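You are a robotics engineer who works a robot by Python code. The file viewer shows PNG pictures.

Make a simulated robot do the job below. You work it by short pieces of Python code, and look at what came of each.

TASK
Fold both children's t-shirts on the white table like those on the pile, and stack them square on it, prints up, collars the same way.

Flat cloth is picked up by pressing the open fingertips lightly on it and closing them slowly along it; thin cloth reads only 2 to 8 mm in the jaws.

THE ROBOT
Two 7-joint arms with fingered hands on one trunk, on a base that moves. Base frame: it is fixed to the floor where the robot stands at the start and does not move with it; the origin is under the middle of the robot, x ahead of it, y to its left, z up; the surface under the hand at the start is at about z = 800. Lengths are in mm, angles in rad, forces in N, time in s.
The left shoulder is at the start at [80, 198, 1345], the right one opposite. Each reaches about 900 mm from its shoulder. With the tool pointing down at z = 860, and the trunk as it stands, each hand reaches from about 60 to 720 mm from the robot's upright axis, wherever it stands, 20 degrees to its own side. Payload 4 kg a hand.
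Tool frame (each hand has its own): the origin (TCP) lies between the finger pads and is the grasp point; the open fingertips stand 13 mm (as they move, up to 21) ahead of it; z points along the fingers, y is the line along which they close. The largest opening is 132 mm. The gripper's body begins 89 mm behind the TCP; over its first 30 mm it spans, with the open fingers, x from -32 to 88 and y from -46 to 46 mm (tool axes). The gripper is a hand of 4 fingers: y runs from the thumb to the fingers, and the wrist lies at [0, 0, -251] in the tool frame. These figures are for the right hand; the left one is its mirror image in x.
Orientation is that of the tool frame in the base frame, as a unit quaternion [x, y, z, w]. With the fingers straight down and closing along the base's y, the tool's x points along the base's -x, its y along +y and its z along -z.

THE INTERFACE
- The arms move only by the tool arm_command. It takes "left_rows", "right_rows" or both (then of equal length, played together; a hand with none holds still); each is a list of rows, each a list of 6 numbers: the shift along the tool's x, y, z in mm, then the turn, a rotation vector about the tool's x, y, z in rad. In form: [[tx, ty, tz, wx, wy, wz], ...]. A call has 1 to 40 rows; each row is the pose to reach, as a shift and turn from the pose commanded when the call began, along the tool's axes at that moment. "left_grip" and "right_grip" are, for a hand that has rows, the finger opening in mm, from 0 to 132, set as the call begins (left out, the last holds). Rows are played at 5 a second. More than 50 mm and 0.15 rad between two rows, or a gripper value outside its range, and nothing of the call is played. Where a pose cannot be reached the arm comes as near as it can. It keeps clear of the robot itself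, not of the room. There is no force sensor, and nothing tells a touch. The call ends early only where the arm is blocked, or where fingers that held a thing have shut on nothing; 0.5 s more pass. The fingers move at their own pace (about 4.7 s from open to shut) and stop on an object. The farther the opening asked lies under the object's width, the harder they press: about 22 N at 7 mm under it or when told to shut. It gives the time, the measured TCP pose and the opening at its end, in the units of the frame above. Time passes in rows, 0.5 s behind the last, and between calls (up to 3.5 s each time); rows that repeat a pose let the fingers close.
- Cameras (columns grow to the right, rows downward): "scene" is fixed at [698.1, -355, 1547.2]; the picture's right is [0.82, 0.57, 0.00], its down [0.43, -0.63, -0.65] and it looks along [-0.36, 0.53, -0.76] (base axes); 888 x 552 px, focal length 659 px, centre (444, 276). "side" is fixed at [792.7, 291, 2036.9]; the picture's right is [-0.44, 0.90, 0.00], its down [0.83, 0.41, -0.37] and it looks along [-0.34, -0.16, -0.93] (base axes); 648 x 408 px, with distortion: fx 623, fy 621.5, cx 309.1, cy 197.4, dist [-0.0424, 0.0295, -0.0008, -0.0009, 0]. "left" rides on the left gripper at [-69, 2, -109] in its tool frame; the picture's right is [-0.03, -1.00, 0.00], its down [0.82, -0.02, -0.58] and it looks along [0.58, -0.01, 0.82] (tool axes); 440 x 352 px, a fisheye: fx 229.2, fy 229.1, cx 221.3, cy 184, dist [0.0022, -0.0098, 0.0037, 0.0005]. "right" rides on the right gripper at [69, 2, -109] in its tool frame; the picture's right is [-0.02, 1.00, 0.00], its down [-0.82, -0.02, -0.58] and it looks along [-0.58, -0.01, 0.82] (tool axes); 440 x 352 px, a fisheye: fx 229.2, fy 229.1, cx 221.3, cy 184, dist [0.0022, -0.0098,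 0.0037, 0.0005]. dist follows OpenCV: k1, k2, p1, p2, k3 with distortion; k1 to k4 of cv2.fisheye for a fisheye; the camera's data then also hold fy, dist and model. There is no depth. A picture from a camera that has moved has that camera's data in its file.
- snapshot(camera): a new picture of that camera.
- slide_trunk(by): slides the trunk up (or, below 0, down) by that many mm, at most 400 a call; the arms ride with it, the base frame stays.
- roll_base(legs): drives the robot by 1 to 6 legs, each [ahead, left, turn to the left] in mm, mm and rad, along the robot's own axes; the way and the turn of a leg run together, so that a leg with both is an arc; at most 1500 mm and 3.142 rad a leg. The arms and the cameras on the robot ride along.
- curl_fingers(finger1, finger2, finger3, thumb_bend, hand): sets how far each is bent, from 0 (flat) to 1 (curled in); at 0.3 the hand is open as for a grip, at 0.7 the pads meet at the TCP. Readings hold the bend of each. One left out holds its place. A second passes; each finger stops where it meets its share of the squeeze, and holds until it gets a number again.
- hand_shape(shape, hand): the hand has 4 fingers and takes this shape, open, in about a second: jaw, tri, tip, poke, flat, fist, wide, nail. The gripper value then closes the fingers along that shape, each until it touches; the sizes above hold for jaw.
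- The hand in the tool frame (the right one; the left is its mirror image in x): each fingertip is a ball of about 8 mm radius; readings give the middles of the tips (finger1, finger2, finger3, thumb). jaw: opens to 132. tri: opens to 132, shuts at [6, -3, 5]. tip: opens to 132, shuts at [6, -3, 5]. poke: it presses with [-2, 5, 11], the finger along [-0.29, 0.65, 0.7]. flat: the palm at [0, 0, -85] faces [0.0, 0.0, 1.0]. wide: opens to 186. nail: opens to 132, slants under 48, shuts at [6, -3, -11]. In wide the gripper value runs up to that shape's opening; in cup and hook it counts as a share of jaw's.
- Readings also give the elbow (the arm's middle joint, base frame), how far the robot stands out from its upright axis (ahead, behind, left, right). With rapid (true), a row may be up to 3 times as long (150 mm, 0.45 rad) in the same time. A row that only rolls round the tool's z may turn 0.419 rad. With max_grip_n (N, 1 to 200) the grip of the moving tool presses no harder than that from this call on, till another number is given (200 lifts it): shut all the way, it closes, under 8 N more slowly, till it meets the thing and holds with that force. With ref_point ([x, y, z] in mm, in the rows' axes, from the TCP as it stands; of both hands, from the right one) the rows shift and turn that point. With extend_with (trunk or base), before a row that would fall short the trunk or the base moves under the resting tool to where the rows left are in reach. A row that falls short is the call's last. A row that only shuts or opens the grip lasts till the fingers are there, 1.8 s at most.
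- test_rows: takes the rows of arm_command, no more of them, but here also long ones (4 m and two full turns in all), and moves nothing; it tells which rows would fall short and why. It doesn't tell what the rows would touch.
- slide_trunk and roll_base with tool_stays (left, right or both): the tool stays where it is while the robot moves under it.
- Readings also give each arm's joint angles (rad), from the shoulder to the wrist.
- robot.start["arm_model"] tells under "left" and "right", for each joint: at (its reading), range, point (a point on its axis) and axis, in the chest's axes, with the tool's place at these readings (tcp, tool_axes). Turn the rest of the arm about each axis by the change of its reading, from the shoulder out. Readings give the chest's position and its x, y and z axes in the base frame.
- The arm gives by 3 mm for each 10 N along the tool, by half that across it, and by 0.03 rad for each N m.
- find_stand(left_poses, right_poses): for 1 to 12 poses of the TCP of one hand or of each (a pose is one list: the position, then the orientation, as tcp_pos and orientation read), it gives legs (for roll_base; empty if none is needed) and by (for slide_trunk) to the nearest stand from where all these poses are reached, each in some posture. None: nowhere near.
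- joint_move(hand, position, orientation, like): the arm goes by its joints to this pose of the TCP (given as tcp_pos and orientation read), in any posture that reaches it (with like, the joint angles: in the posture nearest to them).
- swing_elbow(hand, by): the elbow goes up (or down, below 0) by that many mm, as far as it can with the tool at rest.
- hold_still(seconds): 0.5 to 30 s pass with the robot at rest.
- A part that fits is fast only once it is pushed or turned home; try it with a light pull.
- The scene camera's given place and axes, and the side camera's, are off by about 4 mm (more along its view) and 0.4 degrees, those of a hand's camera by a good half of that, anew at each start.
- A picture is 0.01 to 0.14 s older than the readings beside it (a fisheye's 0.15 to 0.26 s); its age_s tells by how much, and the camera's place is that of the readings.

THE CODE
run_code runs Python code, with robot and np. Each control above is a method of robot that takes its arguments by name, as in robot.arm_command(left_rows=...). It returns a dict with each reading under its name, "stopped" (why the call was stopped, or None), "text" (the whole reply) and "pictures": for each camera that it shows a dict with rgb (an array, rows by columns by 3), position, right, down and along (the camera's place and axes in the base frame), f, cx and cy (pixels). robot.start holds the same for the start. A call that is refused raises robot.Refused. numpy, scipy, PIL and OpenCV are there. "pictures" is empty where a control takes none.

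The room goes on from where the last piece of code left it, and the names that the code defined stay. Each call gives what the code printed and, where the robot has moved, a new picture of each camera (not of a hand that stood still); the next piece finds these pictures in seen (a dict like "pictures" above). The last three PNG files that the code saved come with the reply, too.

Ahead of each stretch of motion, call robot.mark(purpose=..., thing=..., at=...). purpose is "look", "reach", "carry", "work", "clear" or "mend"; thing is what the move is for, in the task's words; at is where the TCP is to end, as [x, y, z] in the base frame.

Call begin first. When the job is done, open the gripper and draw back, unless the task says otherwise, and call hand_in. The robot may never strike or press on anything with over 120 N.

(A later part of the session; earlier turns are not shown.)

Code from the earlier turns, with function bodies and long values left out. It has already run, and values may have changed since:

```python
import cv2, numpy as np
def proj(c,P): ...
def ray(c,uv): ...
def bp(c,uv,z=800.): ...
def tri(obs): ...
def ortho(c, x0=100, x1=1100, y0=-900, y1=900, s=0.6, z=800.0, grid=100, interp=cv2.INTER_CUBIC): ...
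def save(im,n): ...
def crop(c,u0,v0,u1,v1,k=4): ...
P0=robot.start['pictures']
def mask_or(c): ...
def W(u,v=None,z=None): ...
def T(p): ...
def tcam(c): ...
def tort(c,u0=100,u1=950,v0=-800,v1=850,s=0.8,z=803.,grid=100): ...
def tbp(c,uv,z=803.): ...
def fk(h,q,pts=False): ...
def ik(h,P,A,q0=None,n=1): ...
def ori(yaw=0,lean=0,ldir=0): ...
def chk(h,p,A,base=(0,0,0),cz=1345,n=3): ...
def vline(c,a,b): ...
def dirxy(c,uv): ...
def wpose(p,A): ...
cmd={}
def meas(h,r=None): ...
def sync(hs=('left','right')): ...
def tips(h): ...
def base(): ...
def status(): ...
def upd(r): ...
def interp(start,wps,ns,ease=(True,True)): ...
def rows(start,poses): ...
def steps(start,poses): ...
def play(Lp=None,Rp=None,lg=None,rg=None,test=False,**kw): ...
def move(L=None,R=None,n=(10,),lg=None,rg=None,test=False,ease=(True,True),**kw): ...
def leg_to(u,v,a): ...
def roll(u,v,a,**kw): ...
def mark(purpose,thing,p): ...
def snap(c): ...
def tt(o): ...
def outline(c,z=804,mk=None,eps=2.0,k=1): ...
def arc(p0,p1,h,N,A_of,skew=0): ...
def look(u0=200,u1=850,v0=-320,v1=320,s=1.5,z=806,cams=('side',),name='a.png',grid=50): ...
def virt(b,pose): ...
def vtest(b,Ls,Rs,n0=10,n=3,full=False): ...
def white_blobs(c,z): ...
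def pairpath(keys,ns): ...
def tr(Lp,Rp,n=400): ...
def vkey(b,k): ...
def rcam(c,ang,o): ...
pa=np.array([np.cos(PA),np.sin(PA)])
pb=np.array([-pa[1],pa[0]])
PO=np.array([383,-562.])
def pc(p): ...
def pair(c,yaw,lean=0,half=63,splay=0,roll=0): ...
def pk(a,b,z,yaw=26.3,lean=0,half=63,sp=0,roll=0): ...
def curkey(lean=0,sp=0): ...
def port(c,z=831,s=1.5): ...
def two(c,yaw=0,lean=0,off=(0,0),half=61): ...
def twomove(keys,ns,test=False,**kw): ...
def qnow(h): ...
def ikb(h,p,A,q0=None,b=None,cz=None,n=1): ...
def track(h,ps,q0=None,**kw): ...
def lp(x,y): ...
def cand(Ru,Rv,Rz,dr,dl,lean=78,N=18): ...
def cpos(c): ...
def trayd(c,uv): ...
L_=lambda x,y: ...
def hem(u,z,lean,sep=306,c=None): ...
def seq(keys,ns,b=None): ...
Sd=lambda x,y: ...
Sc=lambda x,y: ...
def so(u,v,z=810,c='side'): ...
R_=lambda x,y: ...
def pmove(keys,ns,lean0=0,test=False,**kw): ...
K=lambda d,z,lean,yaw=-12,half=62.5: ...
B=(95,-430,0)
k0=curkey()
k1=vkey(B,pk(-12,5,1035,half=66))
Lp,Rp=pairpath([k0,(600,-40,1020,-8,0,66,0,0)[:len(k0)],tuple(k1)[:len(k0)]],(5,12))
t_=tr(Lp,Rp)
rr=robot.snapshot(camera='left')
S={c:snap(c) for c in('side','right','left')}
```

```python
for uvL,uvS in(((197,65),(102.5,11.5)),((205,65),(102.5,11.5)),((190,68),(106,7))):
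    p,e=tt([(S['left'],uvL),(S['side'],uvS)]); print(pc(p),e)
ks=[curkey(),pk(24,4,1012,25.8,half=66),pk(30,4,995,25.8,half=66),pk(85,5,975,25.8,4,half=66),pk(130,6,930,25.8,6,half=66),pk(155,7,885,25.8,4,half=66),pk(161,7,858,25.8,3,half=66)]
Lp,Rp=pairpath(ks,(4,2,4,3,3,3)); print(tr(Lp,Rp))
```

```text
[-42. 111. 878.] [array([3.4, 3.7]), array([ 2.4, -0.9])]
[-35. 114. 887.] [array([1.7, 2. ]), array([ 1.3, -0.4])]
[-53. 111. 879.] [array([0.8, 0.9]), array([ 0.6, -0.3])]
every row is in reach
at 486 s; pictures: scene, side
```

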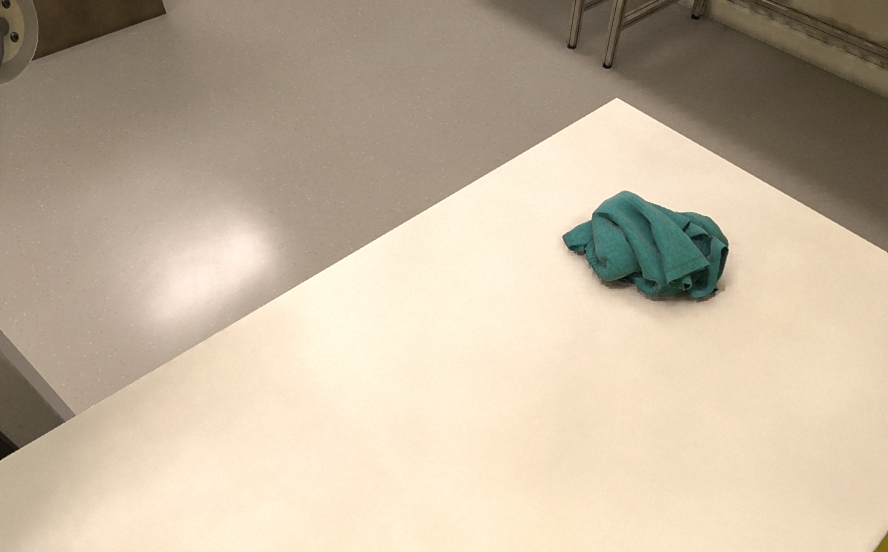

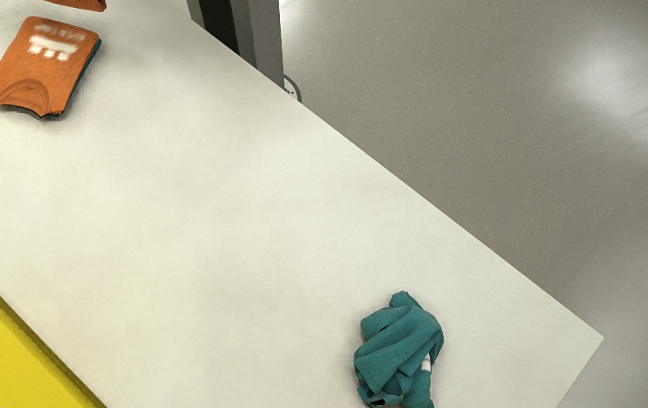

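```python
ks=[curkey(),pk(19,4,1012,25.8,half=66),pk(23,4,988,25.8,half=66),pk(72,5,973,25.8,3,half=66),pk(116,6,938,25.8,5,half=66),pk(146,7,895,25.8,4,half=66)]
Lp,Rp=pairpath(ks,(5,3,4,4,4)); t_=tr(Lp,Rp); print(t_)
if t_.startswith('every row'):
    play(Lp,Rp); status()
    S={c:snap(c) for c in('side','right','left')}
    save(np.hstack([port(S['left'],838,2),port(S['right'],838,2),port(S['side'],838,2)]),'a.png')
```

```text
every row is in reach
t 491.4 stopped None base [ 9.20860e+01 -4.31967e+02 -8.00000e-03] chest z 1418.3
left [ 485.3 -436.2  894.4] err [ 1.7 -1.7 -0.6] 0.002 grip 11.9 tipz [892.6 891.1 889.7 890.4] q [-0.54 -0.3   0.86  1.16  2.43  2.19  0.24]
right [ 541.7 -554.8  895. ] err [ 0.6 -1.4  0. ] 0.002 grip 12.2 tipz [893.3 892.6 889.2 891.2] q [-0.21 -0.24  0.83  1.13  2.32  2.24 -1.05]
at 492 s; pictures: scene, right, left, side, a.png
```

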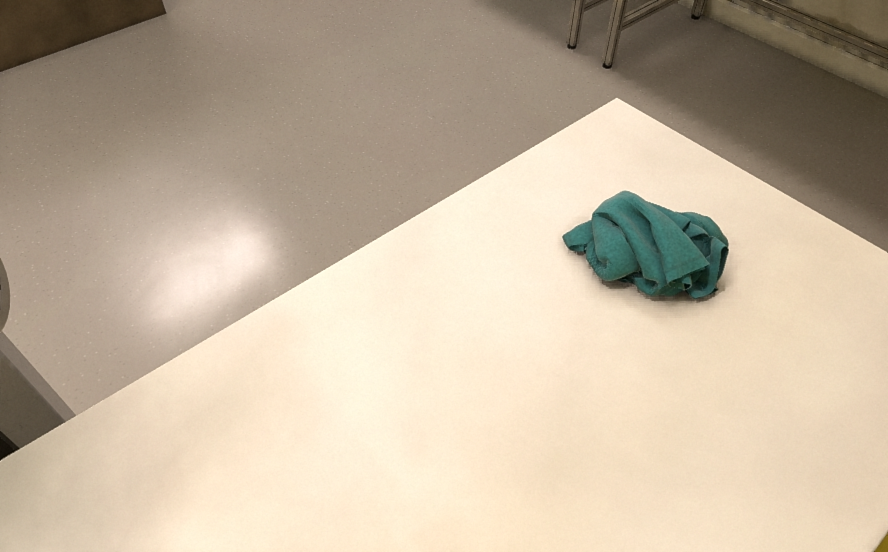

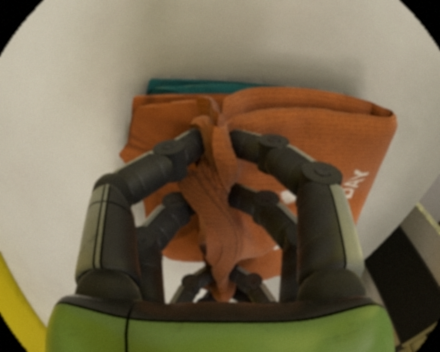

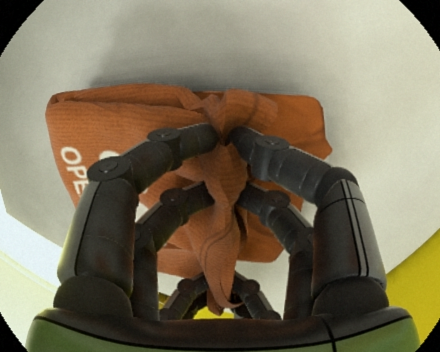

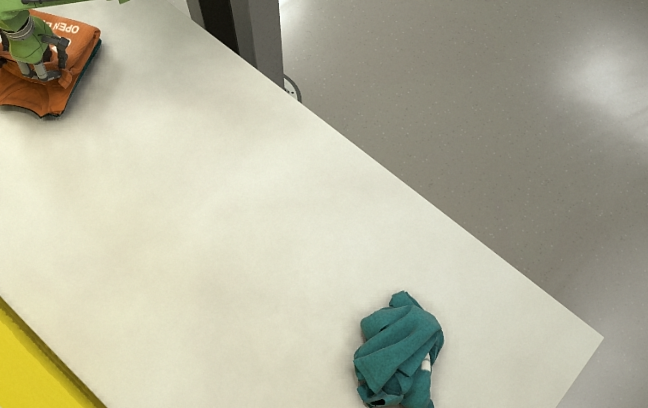

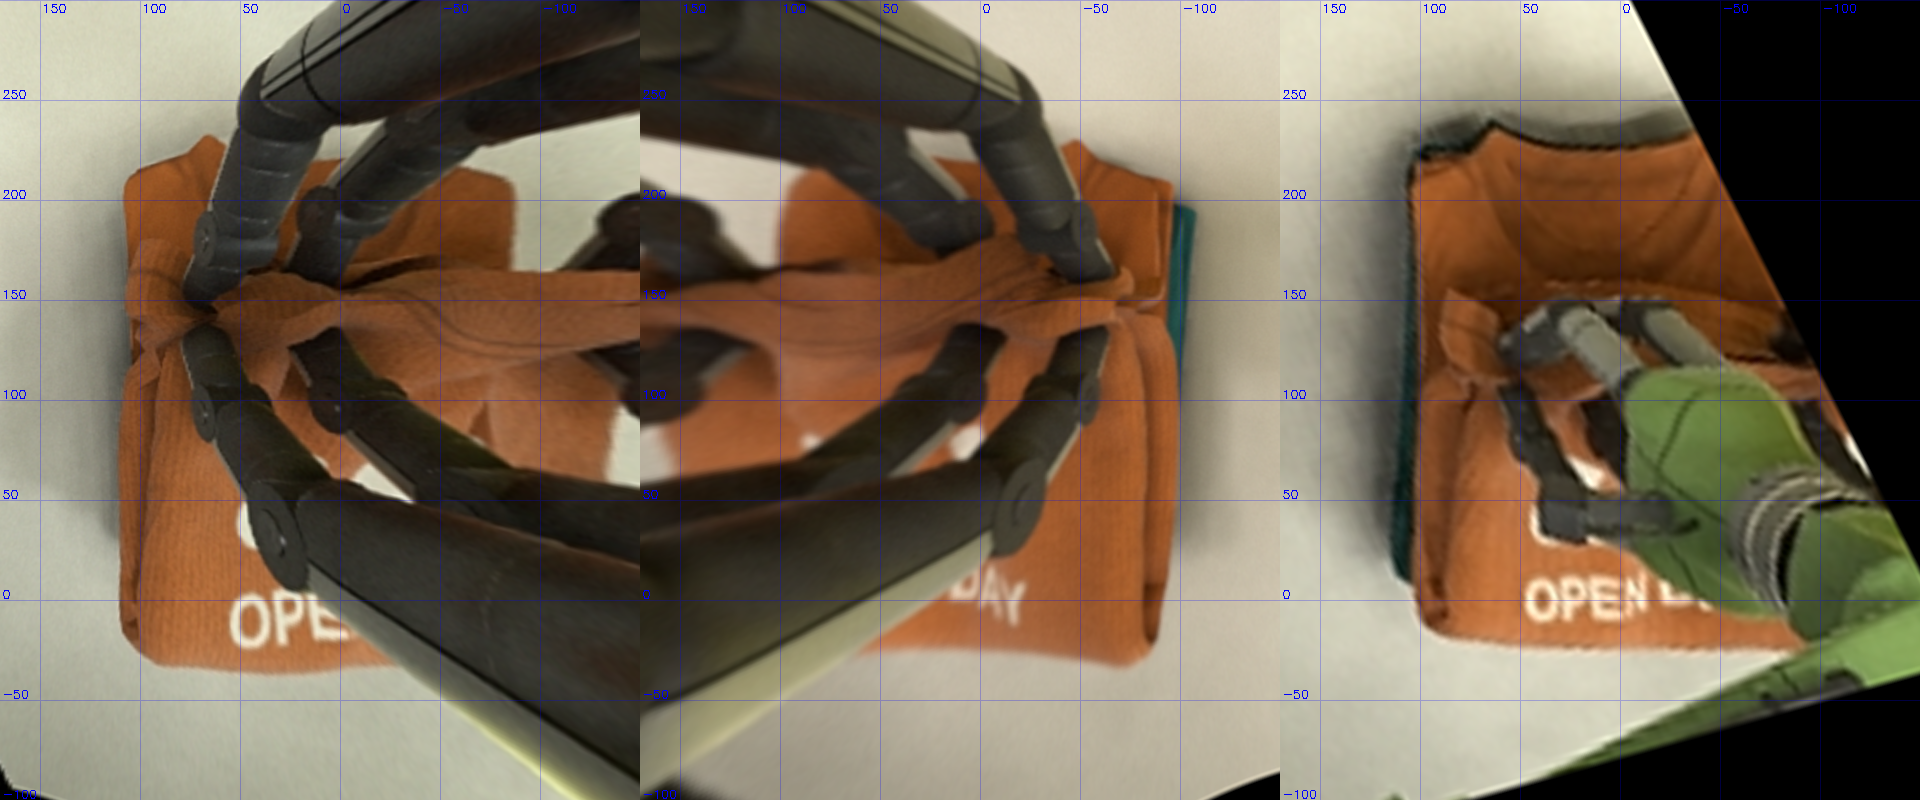

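```python
def po(c,a,b,z): p=PO+a*pa+b*pb; return (S[c],tuple(np.ravel(proj(S[c],W([p[0],p[1],z])))))
p,e=tt([po('left',-12,45,838),po('side',0,39,838)]); print('O',pc(p),e)
for z in(845,850,855,860):
    print(z,[pc(tbp(S[c],po(c,a,b,838)[1],z)[0]).tolist() for c,a,b in(('left',-33,80),('left',-12,45),('right',-30,-60),('right',0,-15),('side',-23,50))])
print(pc(cpos(S['left'])),pc(cpos(S['right'])))
```

```text
O [ 23.  64. 874.] [array([-0.4,  1.8]), array([0.6, 0.4])]
845 [[-25.0, 83.0, 845.0], [-5.0, 49.0, 845.0], [-22.0, -63.0, 845.0], [7.0, -20.0, 845.0], [-19.0, 54.0, 845.0]]
850 [[-20.0, 84.0, 850.0], [-0.0, 52.0, 850.0], [-17.0, -65.0, 850.0], [11.0, -23.0, 850.0], [-16.0, 58.0, 850.0]]
855 [[-14.0, 86.0, 855.0], [5.0, 55.0, 855.0], [-11.0, -67.0, 855.0], [16.0, -27.0, 855.0], [-13.0, 61.0, 855.0]]
860 [[-9.0, 88.0, 860.0], [10.0, 58.0, 860.0], [-6.0, -69.0, 860.0], [20.0, -30.0, 860.0], [-9.0, 64.0, 860.0]]
[ 149.  140. 1002.] [ 154. -131. 1004.]
at 492 s; pictures: none, as the robot has not moved
```

```python
ks=[curkey(4),pk(157,7,872,25.8,3,half=66),pk(161,7,854,25.8,3,half=66.5)]
Lp,Rp=pairpath(ks,(3,4)); play(Lp,Rp); status()
S={c:snap(c) for c in('right','left')}
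a_=np.hstack([crop(S['left'],30,50,370,320,2.5),crop(S['right'],70,50,410,320,2.5)])
ks=[curkey(3),pk(181,7,854,25.8,4,half=66.5),pk(181,7,854,25.8,4,half=66.5)]
ps=[pair(k[:3],*k[3:]) for k in ks[1:]]
move([p[0] for p in ps],[p[1] for p in ps],n=(7,2),lg=54,rg=54,ease=(False,True)); status()
S={c:snap(c) for c in('right','left')}
save(np.vstack([a_,np.hstack([crop(S['left'],30,50,370,320,2.5),crop(S['right'],70,50,410,320,2.5)])]),'a.png')
```

```text
t 496.9 stopped None base [ 9.19900e+01 -4.31993e+02 -8.00000e-03] chest z 1418.8
left [ 498.1 -431.6  862.8] err [ 1.1 -3.8  8.8] 0.008 grip 12.2 tipz [860.7 859.5 858.5 858.9] q [-0.51 -0.22  0.75  1.11  2.5   2.04  0.29]
right [ 555.3 -548.   861.2] err [ 0.4 -0.5  7.2] 0.008 grip 12.5 tipz [859.3 858.6 855.7 857.7] q [-0.22 -0.13  0.69  1.07  2.44  2.06 -0.94]
t 499.5 stopped None base [ 9.18930e+01 -4.32019e+02 -8.00000e-03] chest z 1418.4
left [ 515.5 -422.2  858.6] err [ 0.4 -2.9  4.6] 0.008 grip 55.4 tipz [856.  855.1 851.3 850.9] q [-0.46 -0.15  0.73  1.04  2.52  2.05  0.23]
right [ 572.8 -540.6  858.4] err [-0.2 -1.6  4.4] 0.006 grip 57.1 tipz [855.7 855.1 850.4 850.5] q [-0.23 -0.03  0.65  0.98  2.43  2.06 -0.92]
at 500 s; pictures: scene, right, left, side, a.png
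```

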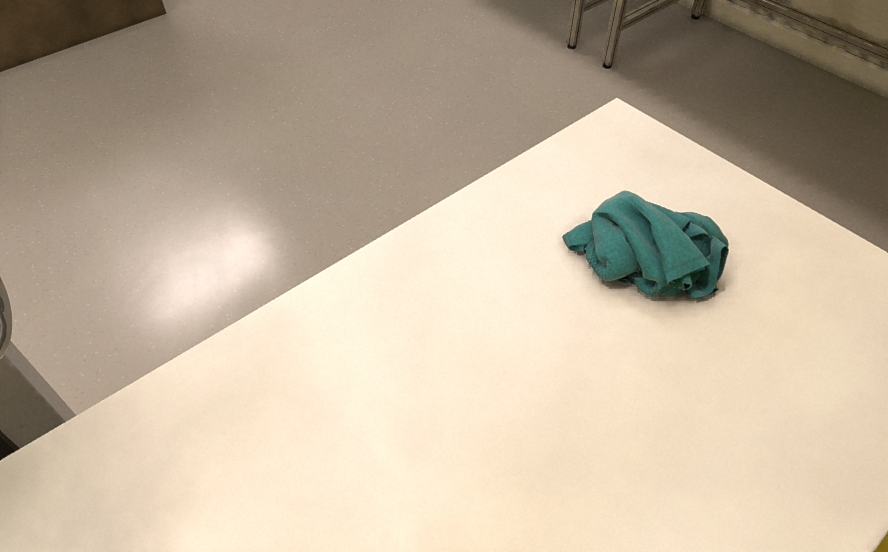

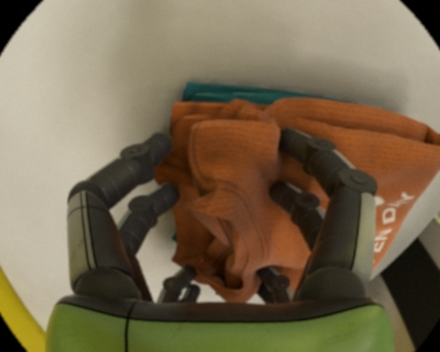

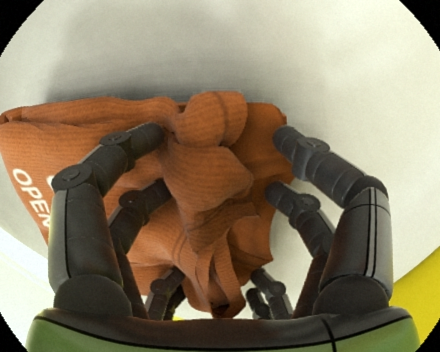

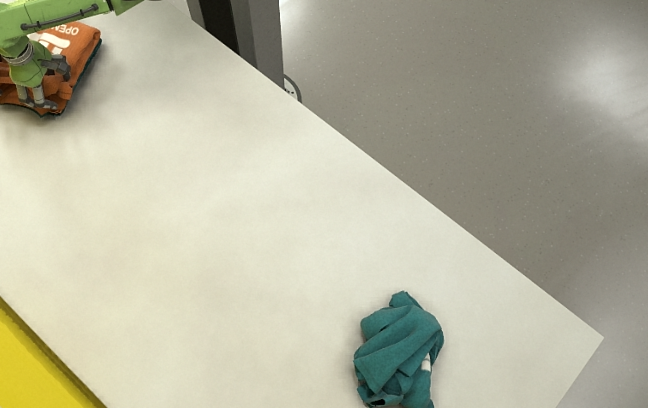

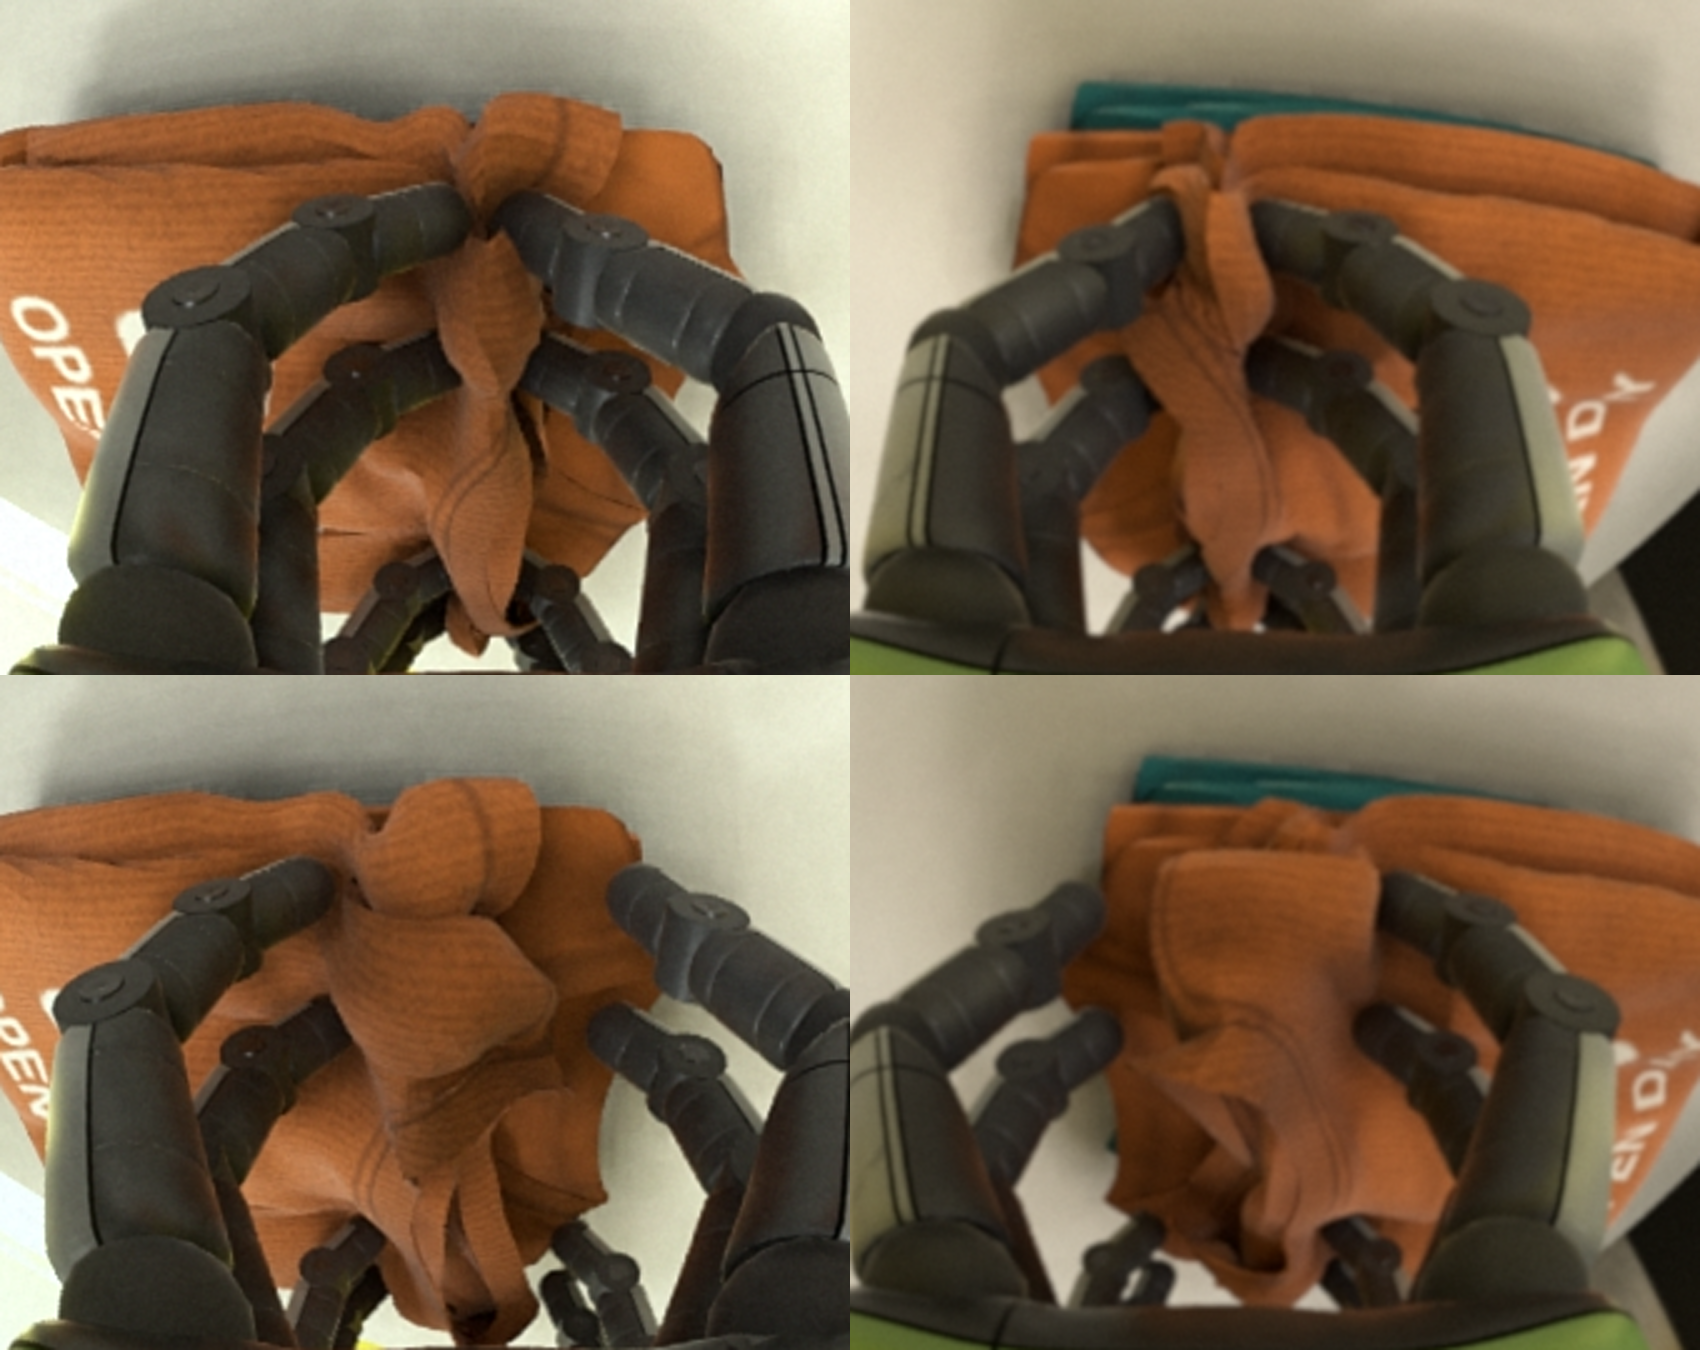

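```python
mark('clear','orange t-shirt on the pile',pk(170,-60,950)[:3])
pmove([pk(179,7,868,25.8,3,half=66.5),pk(172,7,905,25.8,0,half=68),pk(170,7,950,25.8,0,half=72)],(3,3,3))
S={c:snap(c) for c in('right','left','side')}
save(np.hstack([crop(S['left'],30,40,350,300,3),crop(S['right'],90,40,410,300,3)]),'b.png')
save(np.hstack([port(S['left'],850,2),port(S['right'],850,2),port(S['side'],850,2)]),'a.png')
```

```text
every row is in reach [18.253  0.023]
t 501.9 stopped None base [ 9.19900e+01 -4.31993e+02 -8.00000e-03] chest z 1418.3
left [ 504.  -420.2  949.5] err [ 1.2 -1.2 -0.5] 0.007 grip 54.1 tipz [944.3 944.9 945.1 944.7] q [-0.52 -0.35  1.01  1.2   2.26  2.35  0.1 ]
right [ 566.5 -550.3  950.1] err [ 1.  -1.6  0.1] 0.004 grip 54.5 tipz [944.7 945.2 944.9 944.8] q [-0.2  -0.24  0.94  1.15  2.27  2.36 -1.14]
at 502 s; pictures: scene, right, left, side, b.png, a.png
```

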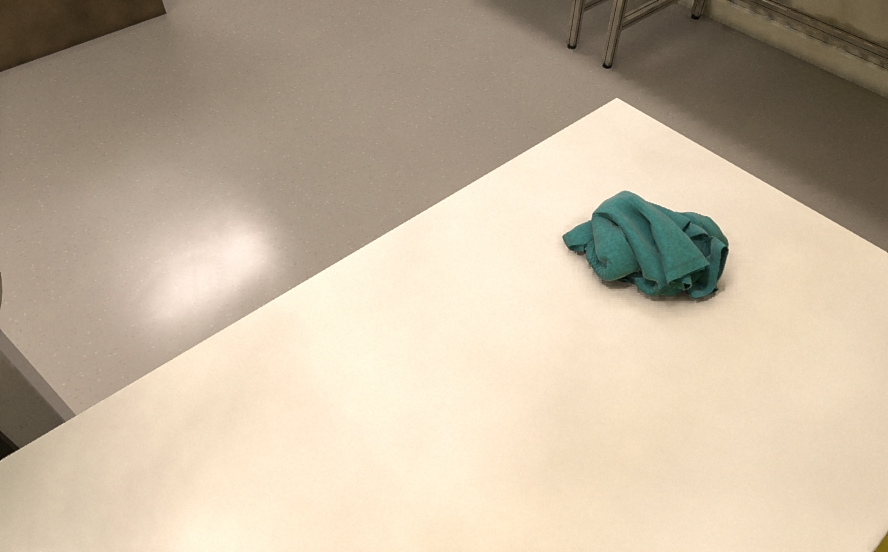

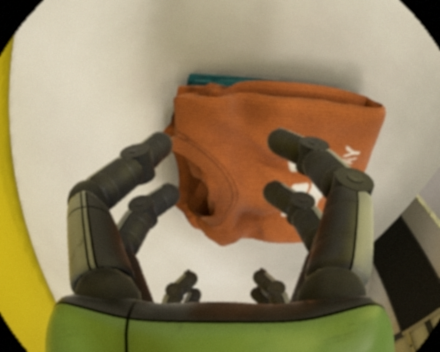

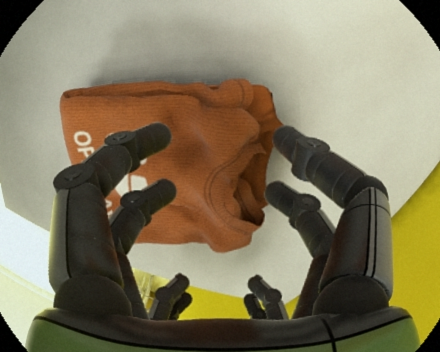

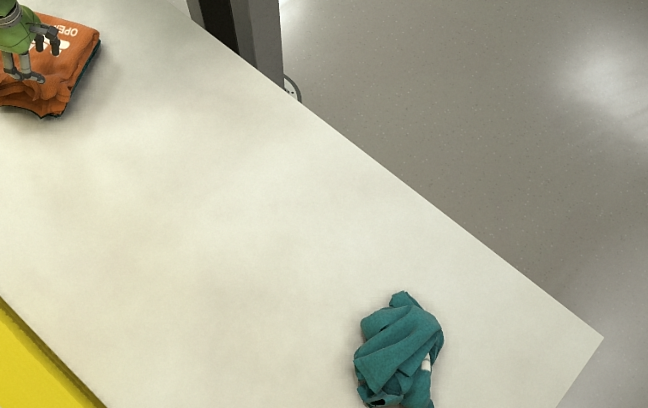

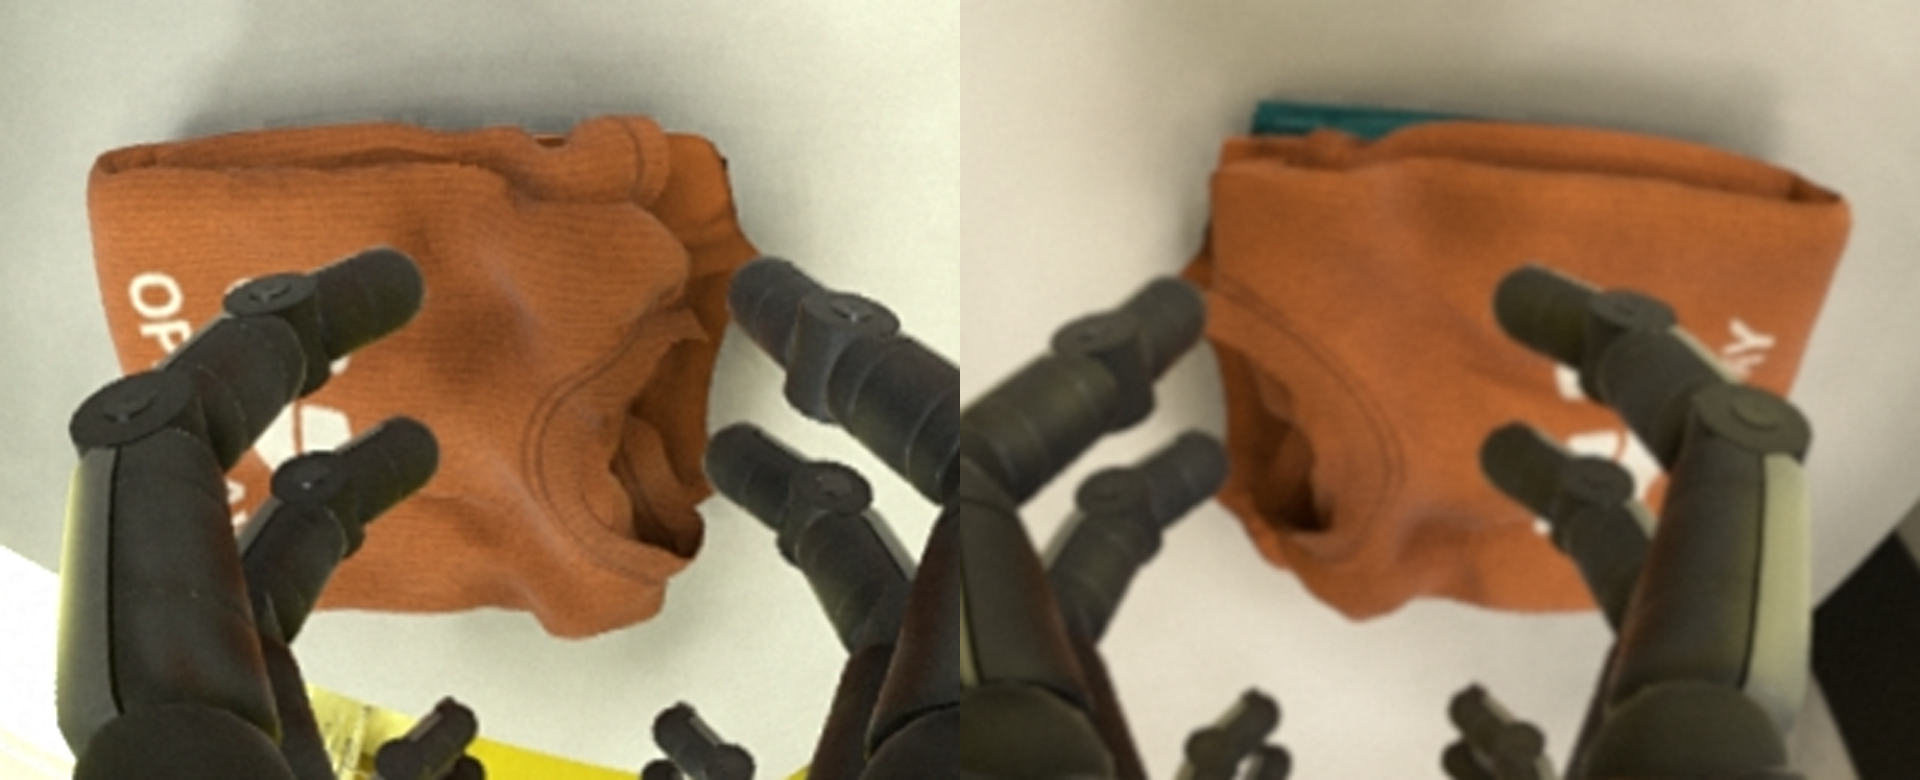

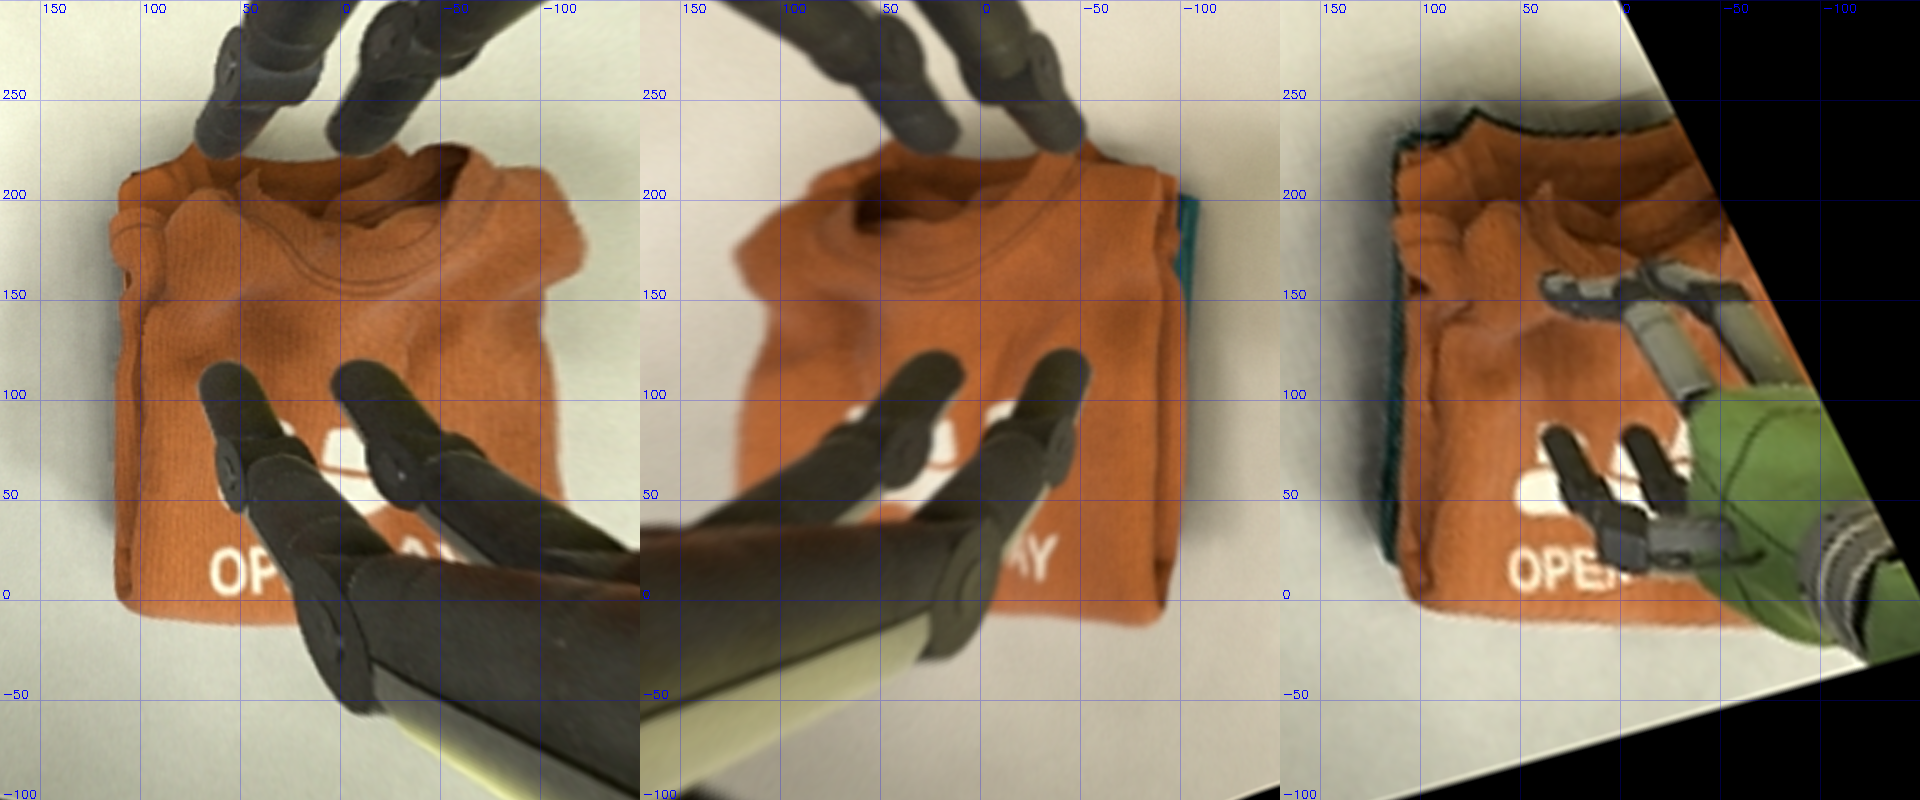

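```python
Lb=lambda x,y:(S['left'],(30+x/3-.33,40+y/3-.33)); Rb=lambda x,y:(S['right'],(90+(x-960)/3-.33,40+y/3-.33))
for nm,o in (('neck stitch',[Lb(527,450),Rb(1402,462)]),('neck edge',[Lb(610,470),Rb(1313,470)]),('R shoulder',[Lb(660,615),Rb(1213,172)]),('R hump',[Lb(560,637),Rb(1340,172)]),('L hump',[Lb(560,200),Rb(1360,618)]),('L tip',[Lb(705,325),Rb(1265,545)]),('print sq',[Lb(300,405),Rb(1600,432)])):
    p,e=tt(o); print(nm,pc(p),e)
for nm,o in (('O',[po('left',14,57,850),po('side',13,48,850)]),('L tip',[po('left',215,43,850),po('side',208,37,850)]),('L shoulder',[po('left',205,65,850),po('side',200,58,850)]),('L hem corner',[po('left',195,105,850),po('side',193,102,850)])):
    p,e=tt(o); print(nm,pc(p),e)
save(crop(S['side'],0,10,120,130,8),'a.png')
```

```text
neck stitch [156.   8. 873.] [array([ 0.6, -0. ]), array([ 0.6, -0. ])]
neck edge [185.   6. 879.] [array([1.8, 0.1]), array([ 1.8, -0.2])]
R shoulder [214. -91. 861.] [array([-0.2, -0. ]), array([-0.2,  0. ])]
R hump [172. -92. 873.] [array([2.5, 0.1]), array([ 4. , -0.1])]
L hump [168.  94. 872.] [array([4.7, 0.2]), array([ 3., -0.])]
L tip [209.  54. 866.] [array([-0.6, -0.1]), array([-0.5,  0.1])]
print sq [ 74.  12. 853.] [array([ 3.8, -0.8]), array([3.6, 0.9])]
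O [ 31.  67. 877.] [array([-1.6,  1.4]), array([0.3, 0.9])]
L tip [213.  47. 861.] [array([0.3, 1.9]), array([0.9, 0.2])]
L shoulder [204.  67. 860.] [array([0.7, 2.2]), array([1.1, 0.1])]
L hem corner [195. 105. 855.] [array([0.4, 0.6]), array([ 0.3, -0.1])]
at 502 s; pictures: a.png
```

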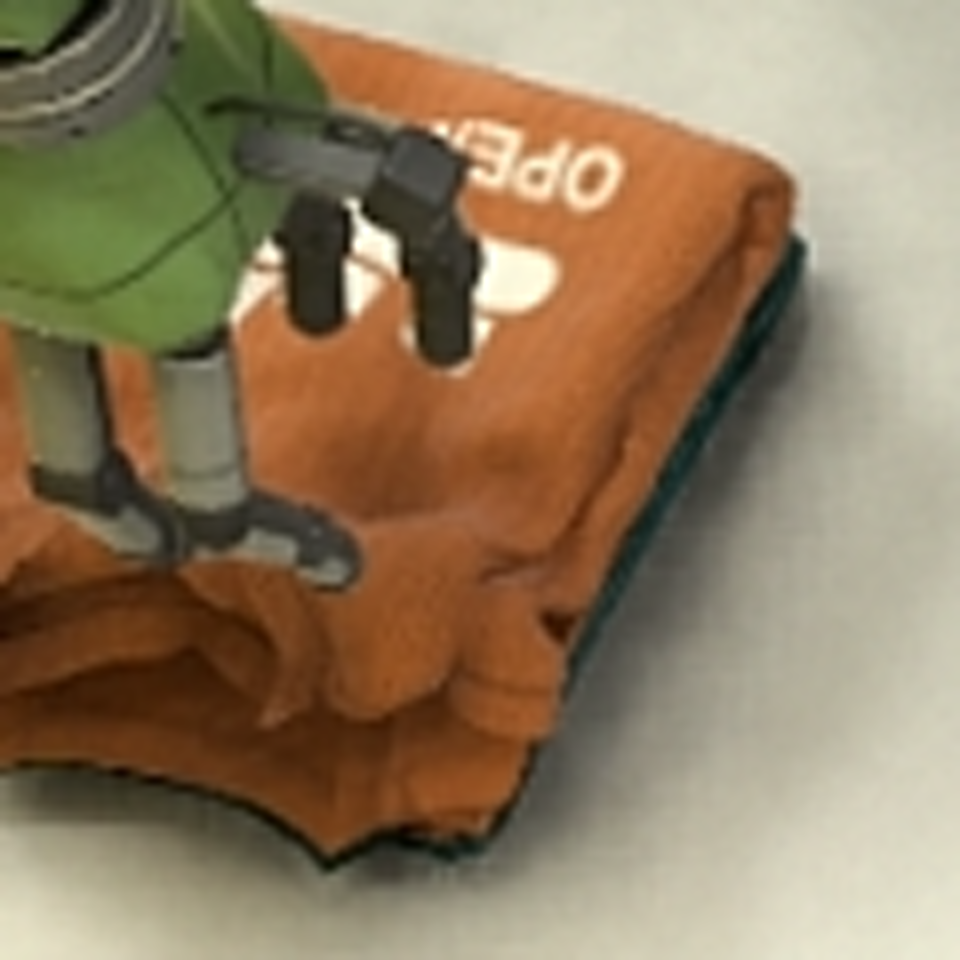

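```python
def pp(a,b,z): p=PO+a*pa+b*pb; return np.array([p[0],p[1],z])
Lp=interp(cmd['left'],[(pp(270,95,895),ori(-64.5))],(16,)); Rp=interp(cmd['right'],[(pp(270,-80,895),ori(115.5))],(16,))
t_=tr(Lp,Rp); print(t_,steps(cmd['left'],Lp))
if t_.startswith('every row'):
    mark('look','collar end of the orange t-shirt on the pile',pp(270,-80,895))
    play(Lp,Rp,lg=44,rg=44); status()
    S={c:snap(c) for c in('right','left','side')}
    save(crop(S['left'],150,120,400,330,5)[::-1,::-1].copy(),'a.png'); save(crop(S['right'],40,120,290,330,5)[::-1,::-1].copy(),'b.png')
```

```text
every row is in reach (np.float64(10.059648572945495), 0.14394829342640902)
t 505.8 stopped None base [ 9.20860e+01 -4.31967e+02 -8.00000e-03] chest z 1418.3
left [ 588.7 -363.4  894.3] err [ 1.2 -1.6 -0.7] 0.003 grip 43.2 tipz [889.  889.2 889.4 888.8] q [-0.3  -0.14  0.96  0.82  2.48  2.   -1.48]
right [ 662.9 -521.7  894.4] err [ 1.4 -1.3 -0.6] 0.007 grip 43.9 tipz [889.1 889.8 889.1 889.4] q [-0.22  0.23  0.7   0.65  2.53  1.91 -2.42]
at 506 s; pictures: scene, right, left, side, a.png, b.png
```

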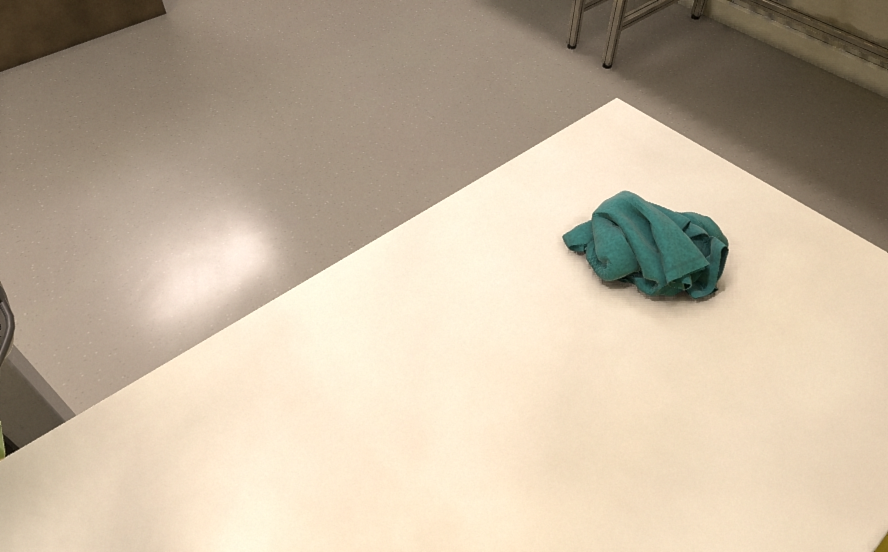

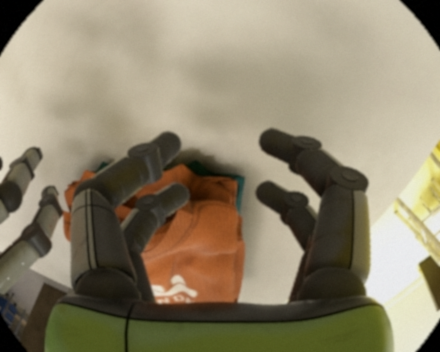

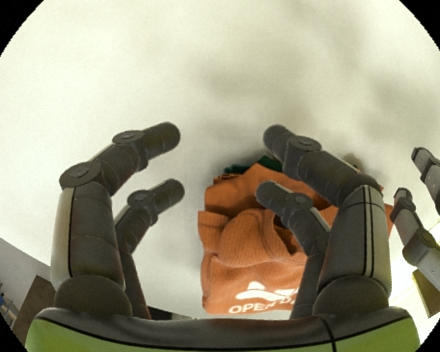

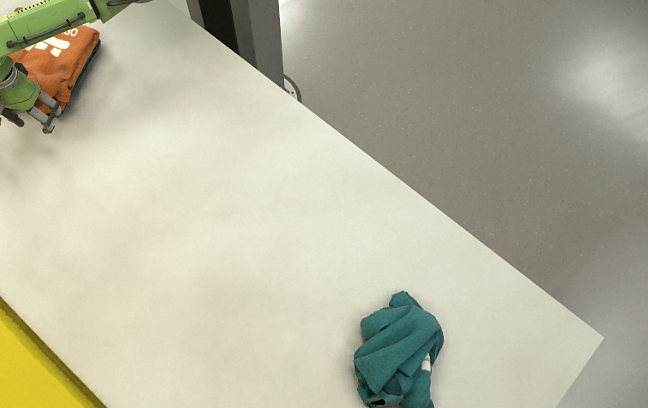

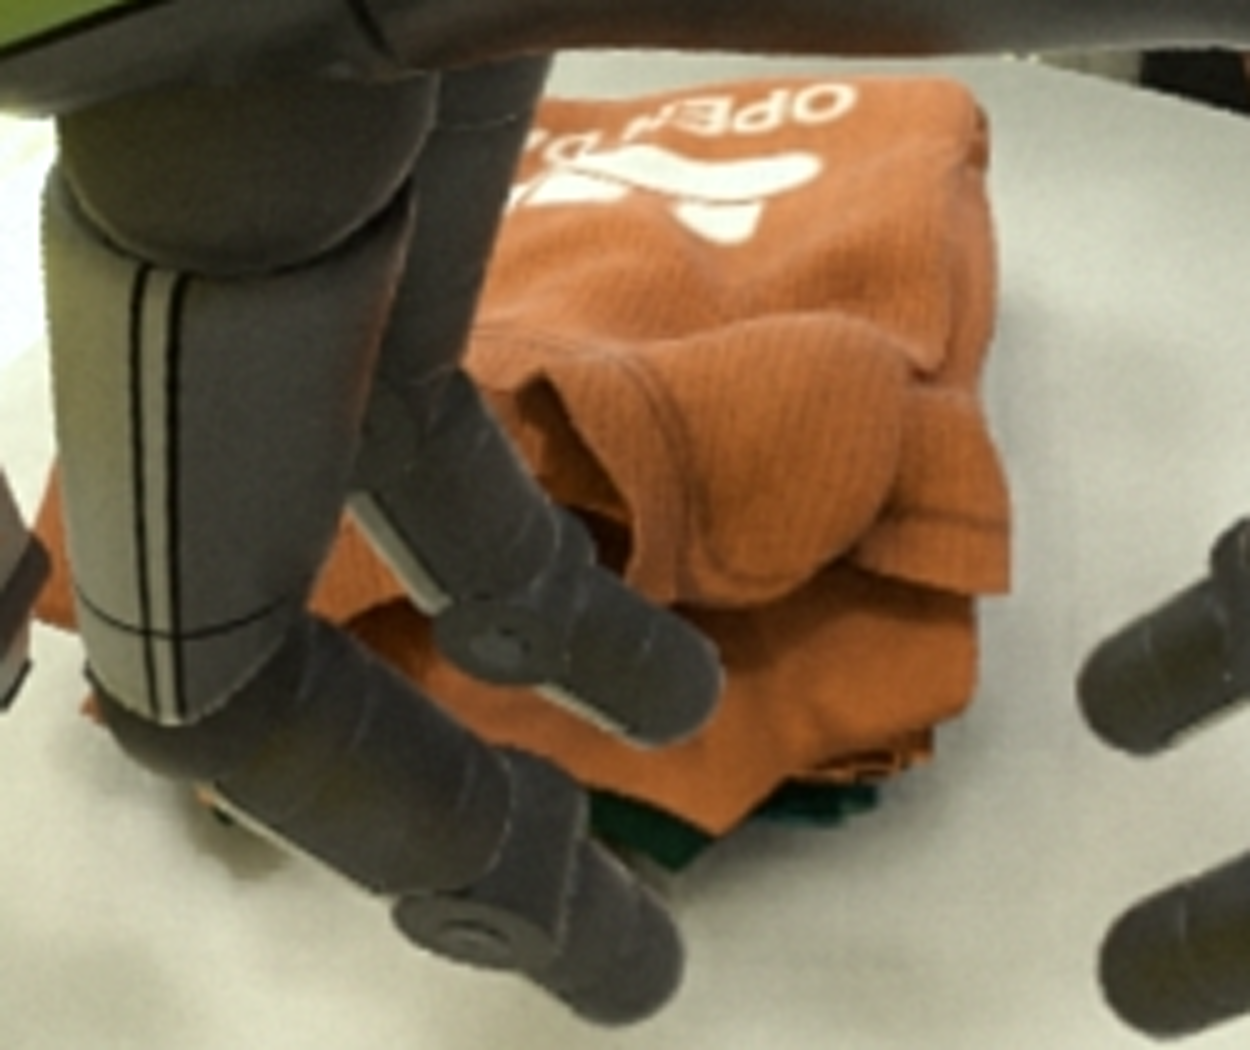

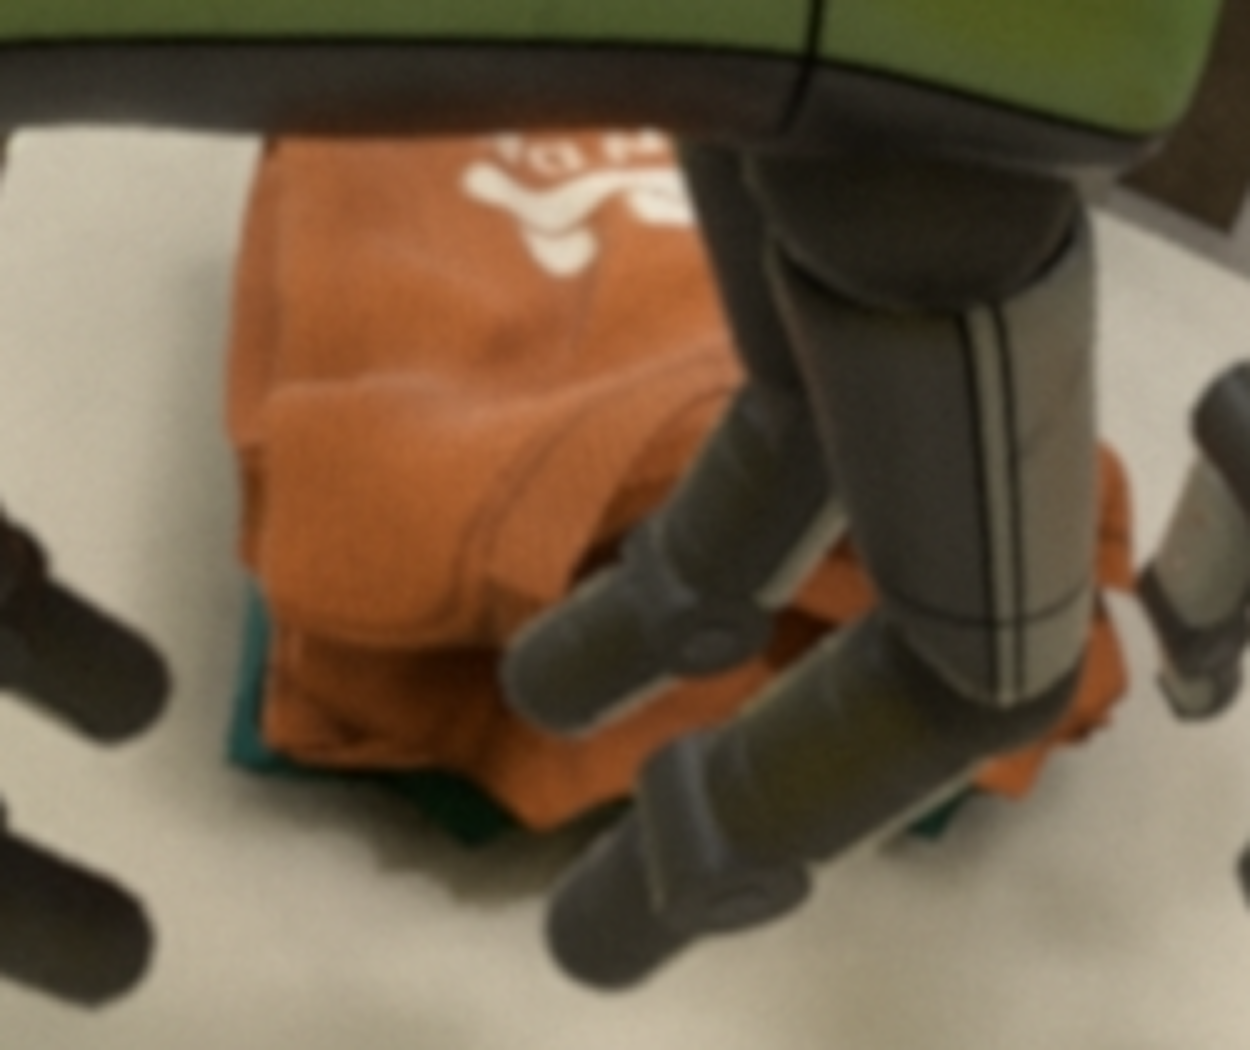

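```python
S2=dict(S)
La=lambda x,y:(S2['left'],(400-x/5-.6,330-y/5-.6)); Ra=lambda x,y:(S2['right'],(290-x/5-.6,330-y/5-.6))
save(np.hstack([port(S2['left'],860,2),port(S2['right'],860,2),port(S2['side'],860,2)]),'a.png')
print('D',[ (pc(p),e) for p,e in [tt([La(560,152),Ra(560,157)])]])
print('N',[ (pc(p),e) for p,e in [tt([La(640,130),Ra(635,150)])]])
print(pc(cpos(S2['left'])),pc(cpos(S2['right'])))
for z in(850,860,870,880): print(z,'O',pc(tbp(S2['left'],La(825,102)[1],z)[0]),'side',pc(tbp(S2['side'],(74.5,32.3),z)[0]))
```

```text
D [(array([ 24., -14., 853.]), [array([-0. , -0.8]), array([-0. ,  0.8])])]
N [(array([ 19.,  10., 855.]), [array([-0. , -1.2]), array([-0.1,  1.1])])]
[ 338.   96. 1003.] [ 341.  -85. 1004.]
850 O [-14.  63. 850.] side [ 16.  50. 850.]
860 O [  9.  65. 860.] side [ 22.  57. 860.]
870 O [ 32.  68. 870.] side [ 28.  63. 870.]
880 O [ 55.  70. 880.] side [ 34.  70. 880.]
at 506 s; pictures: a.png
```

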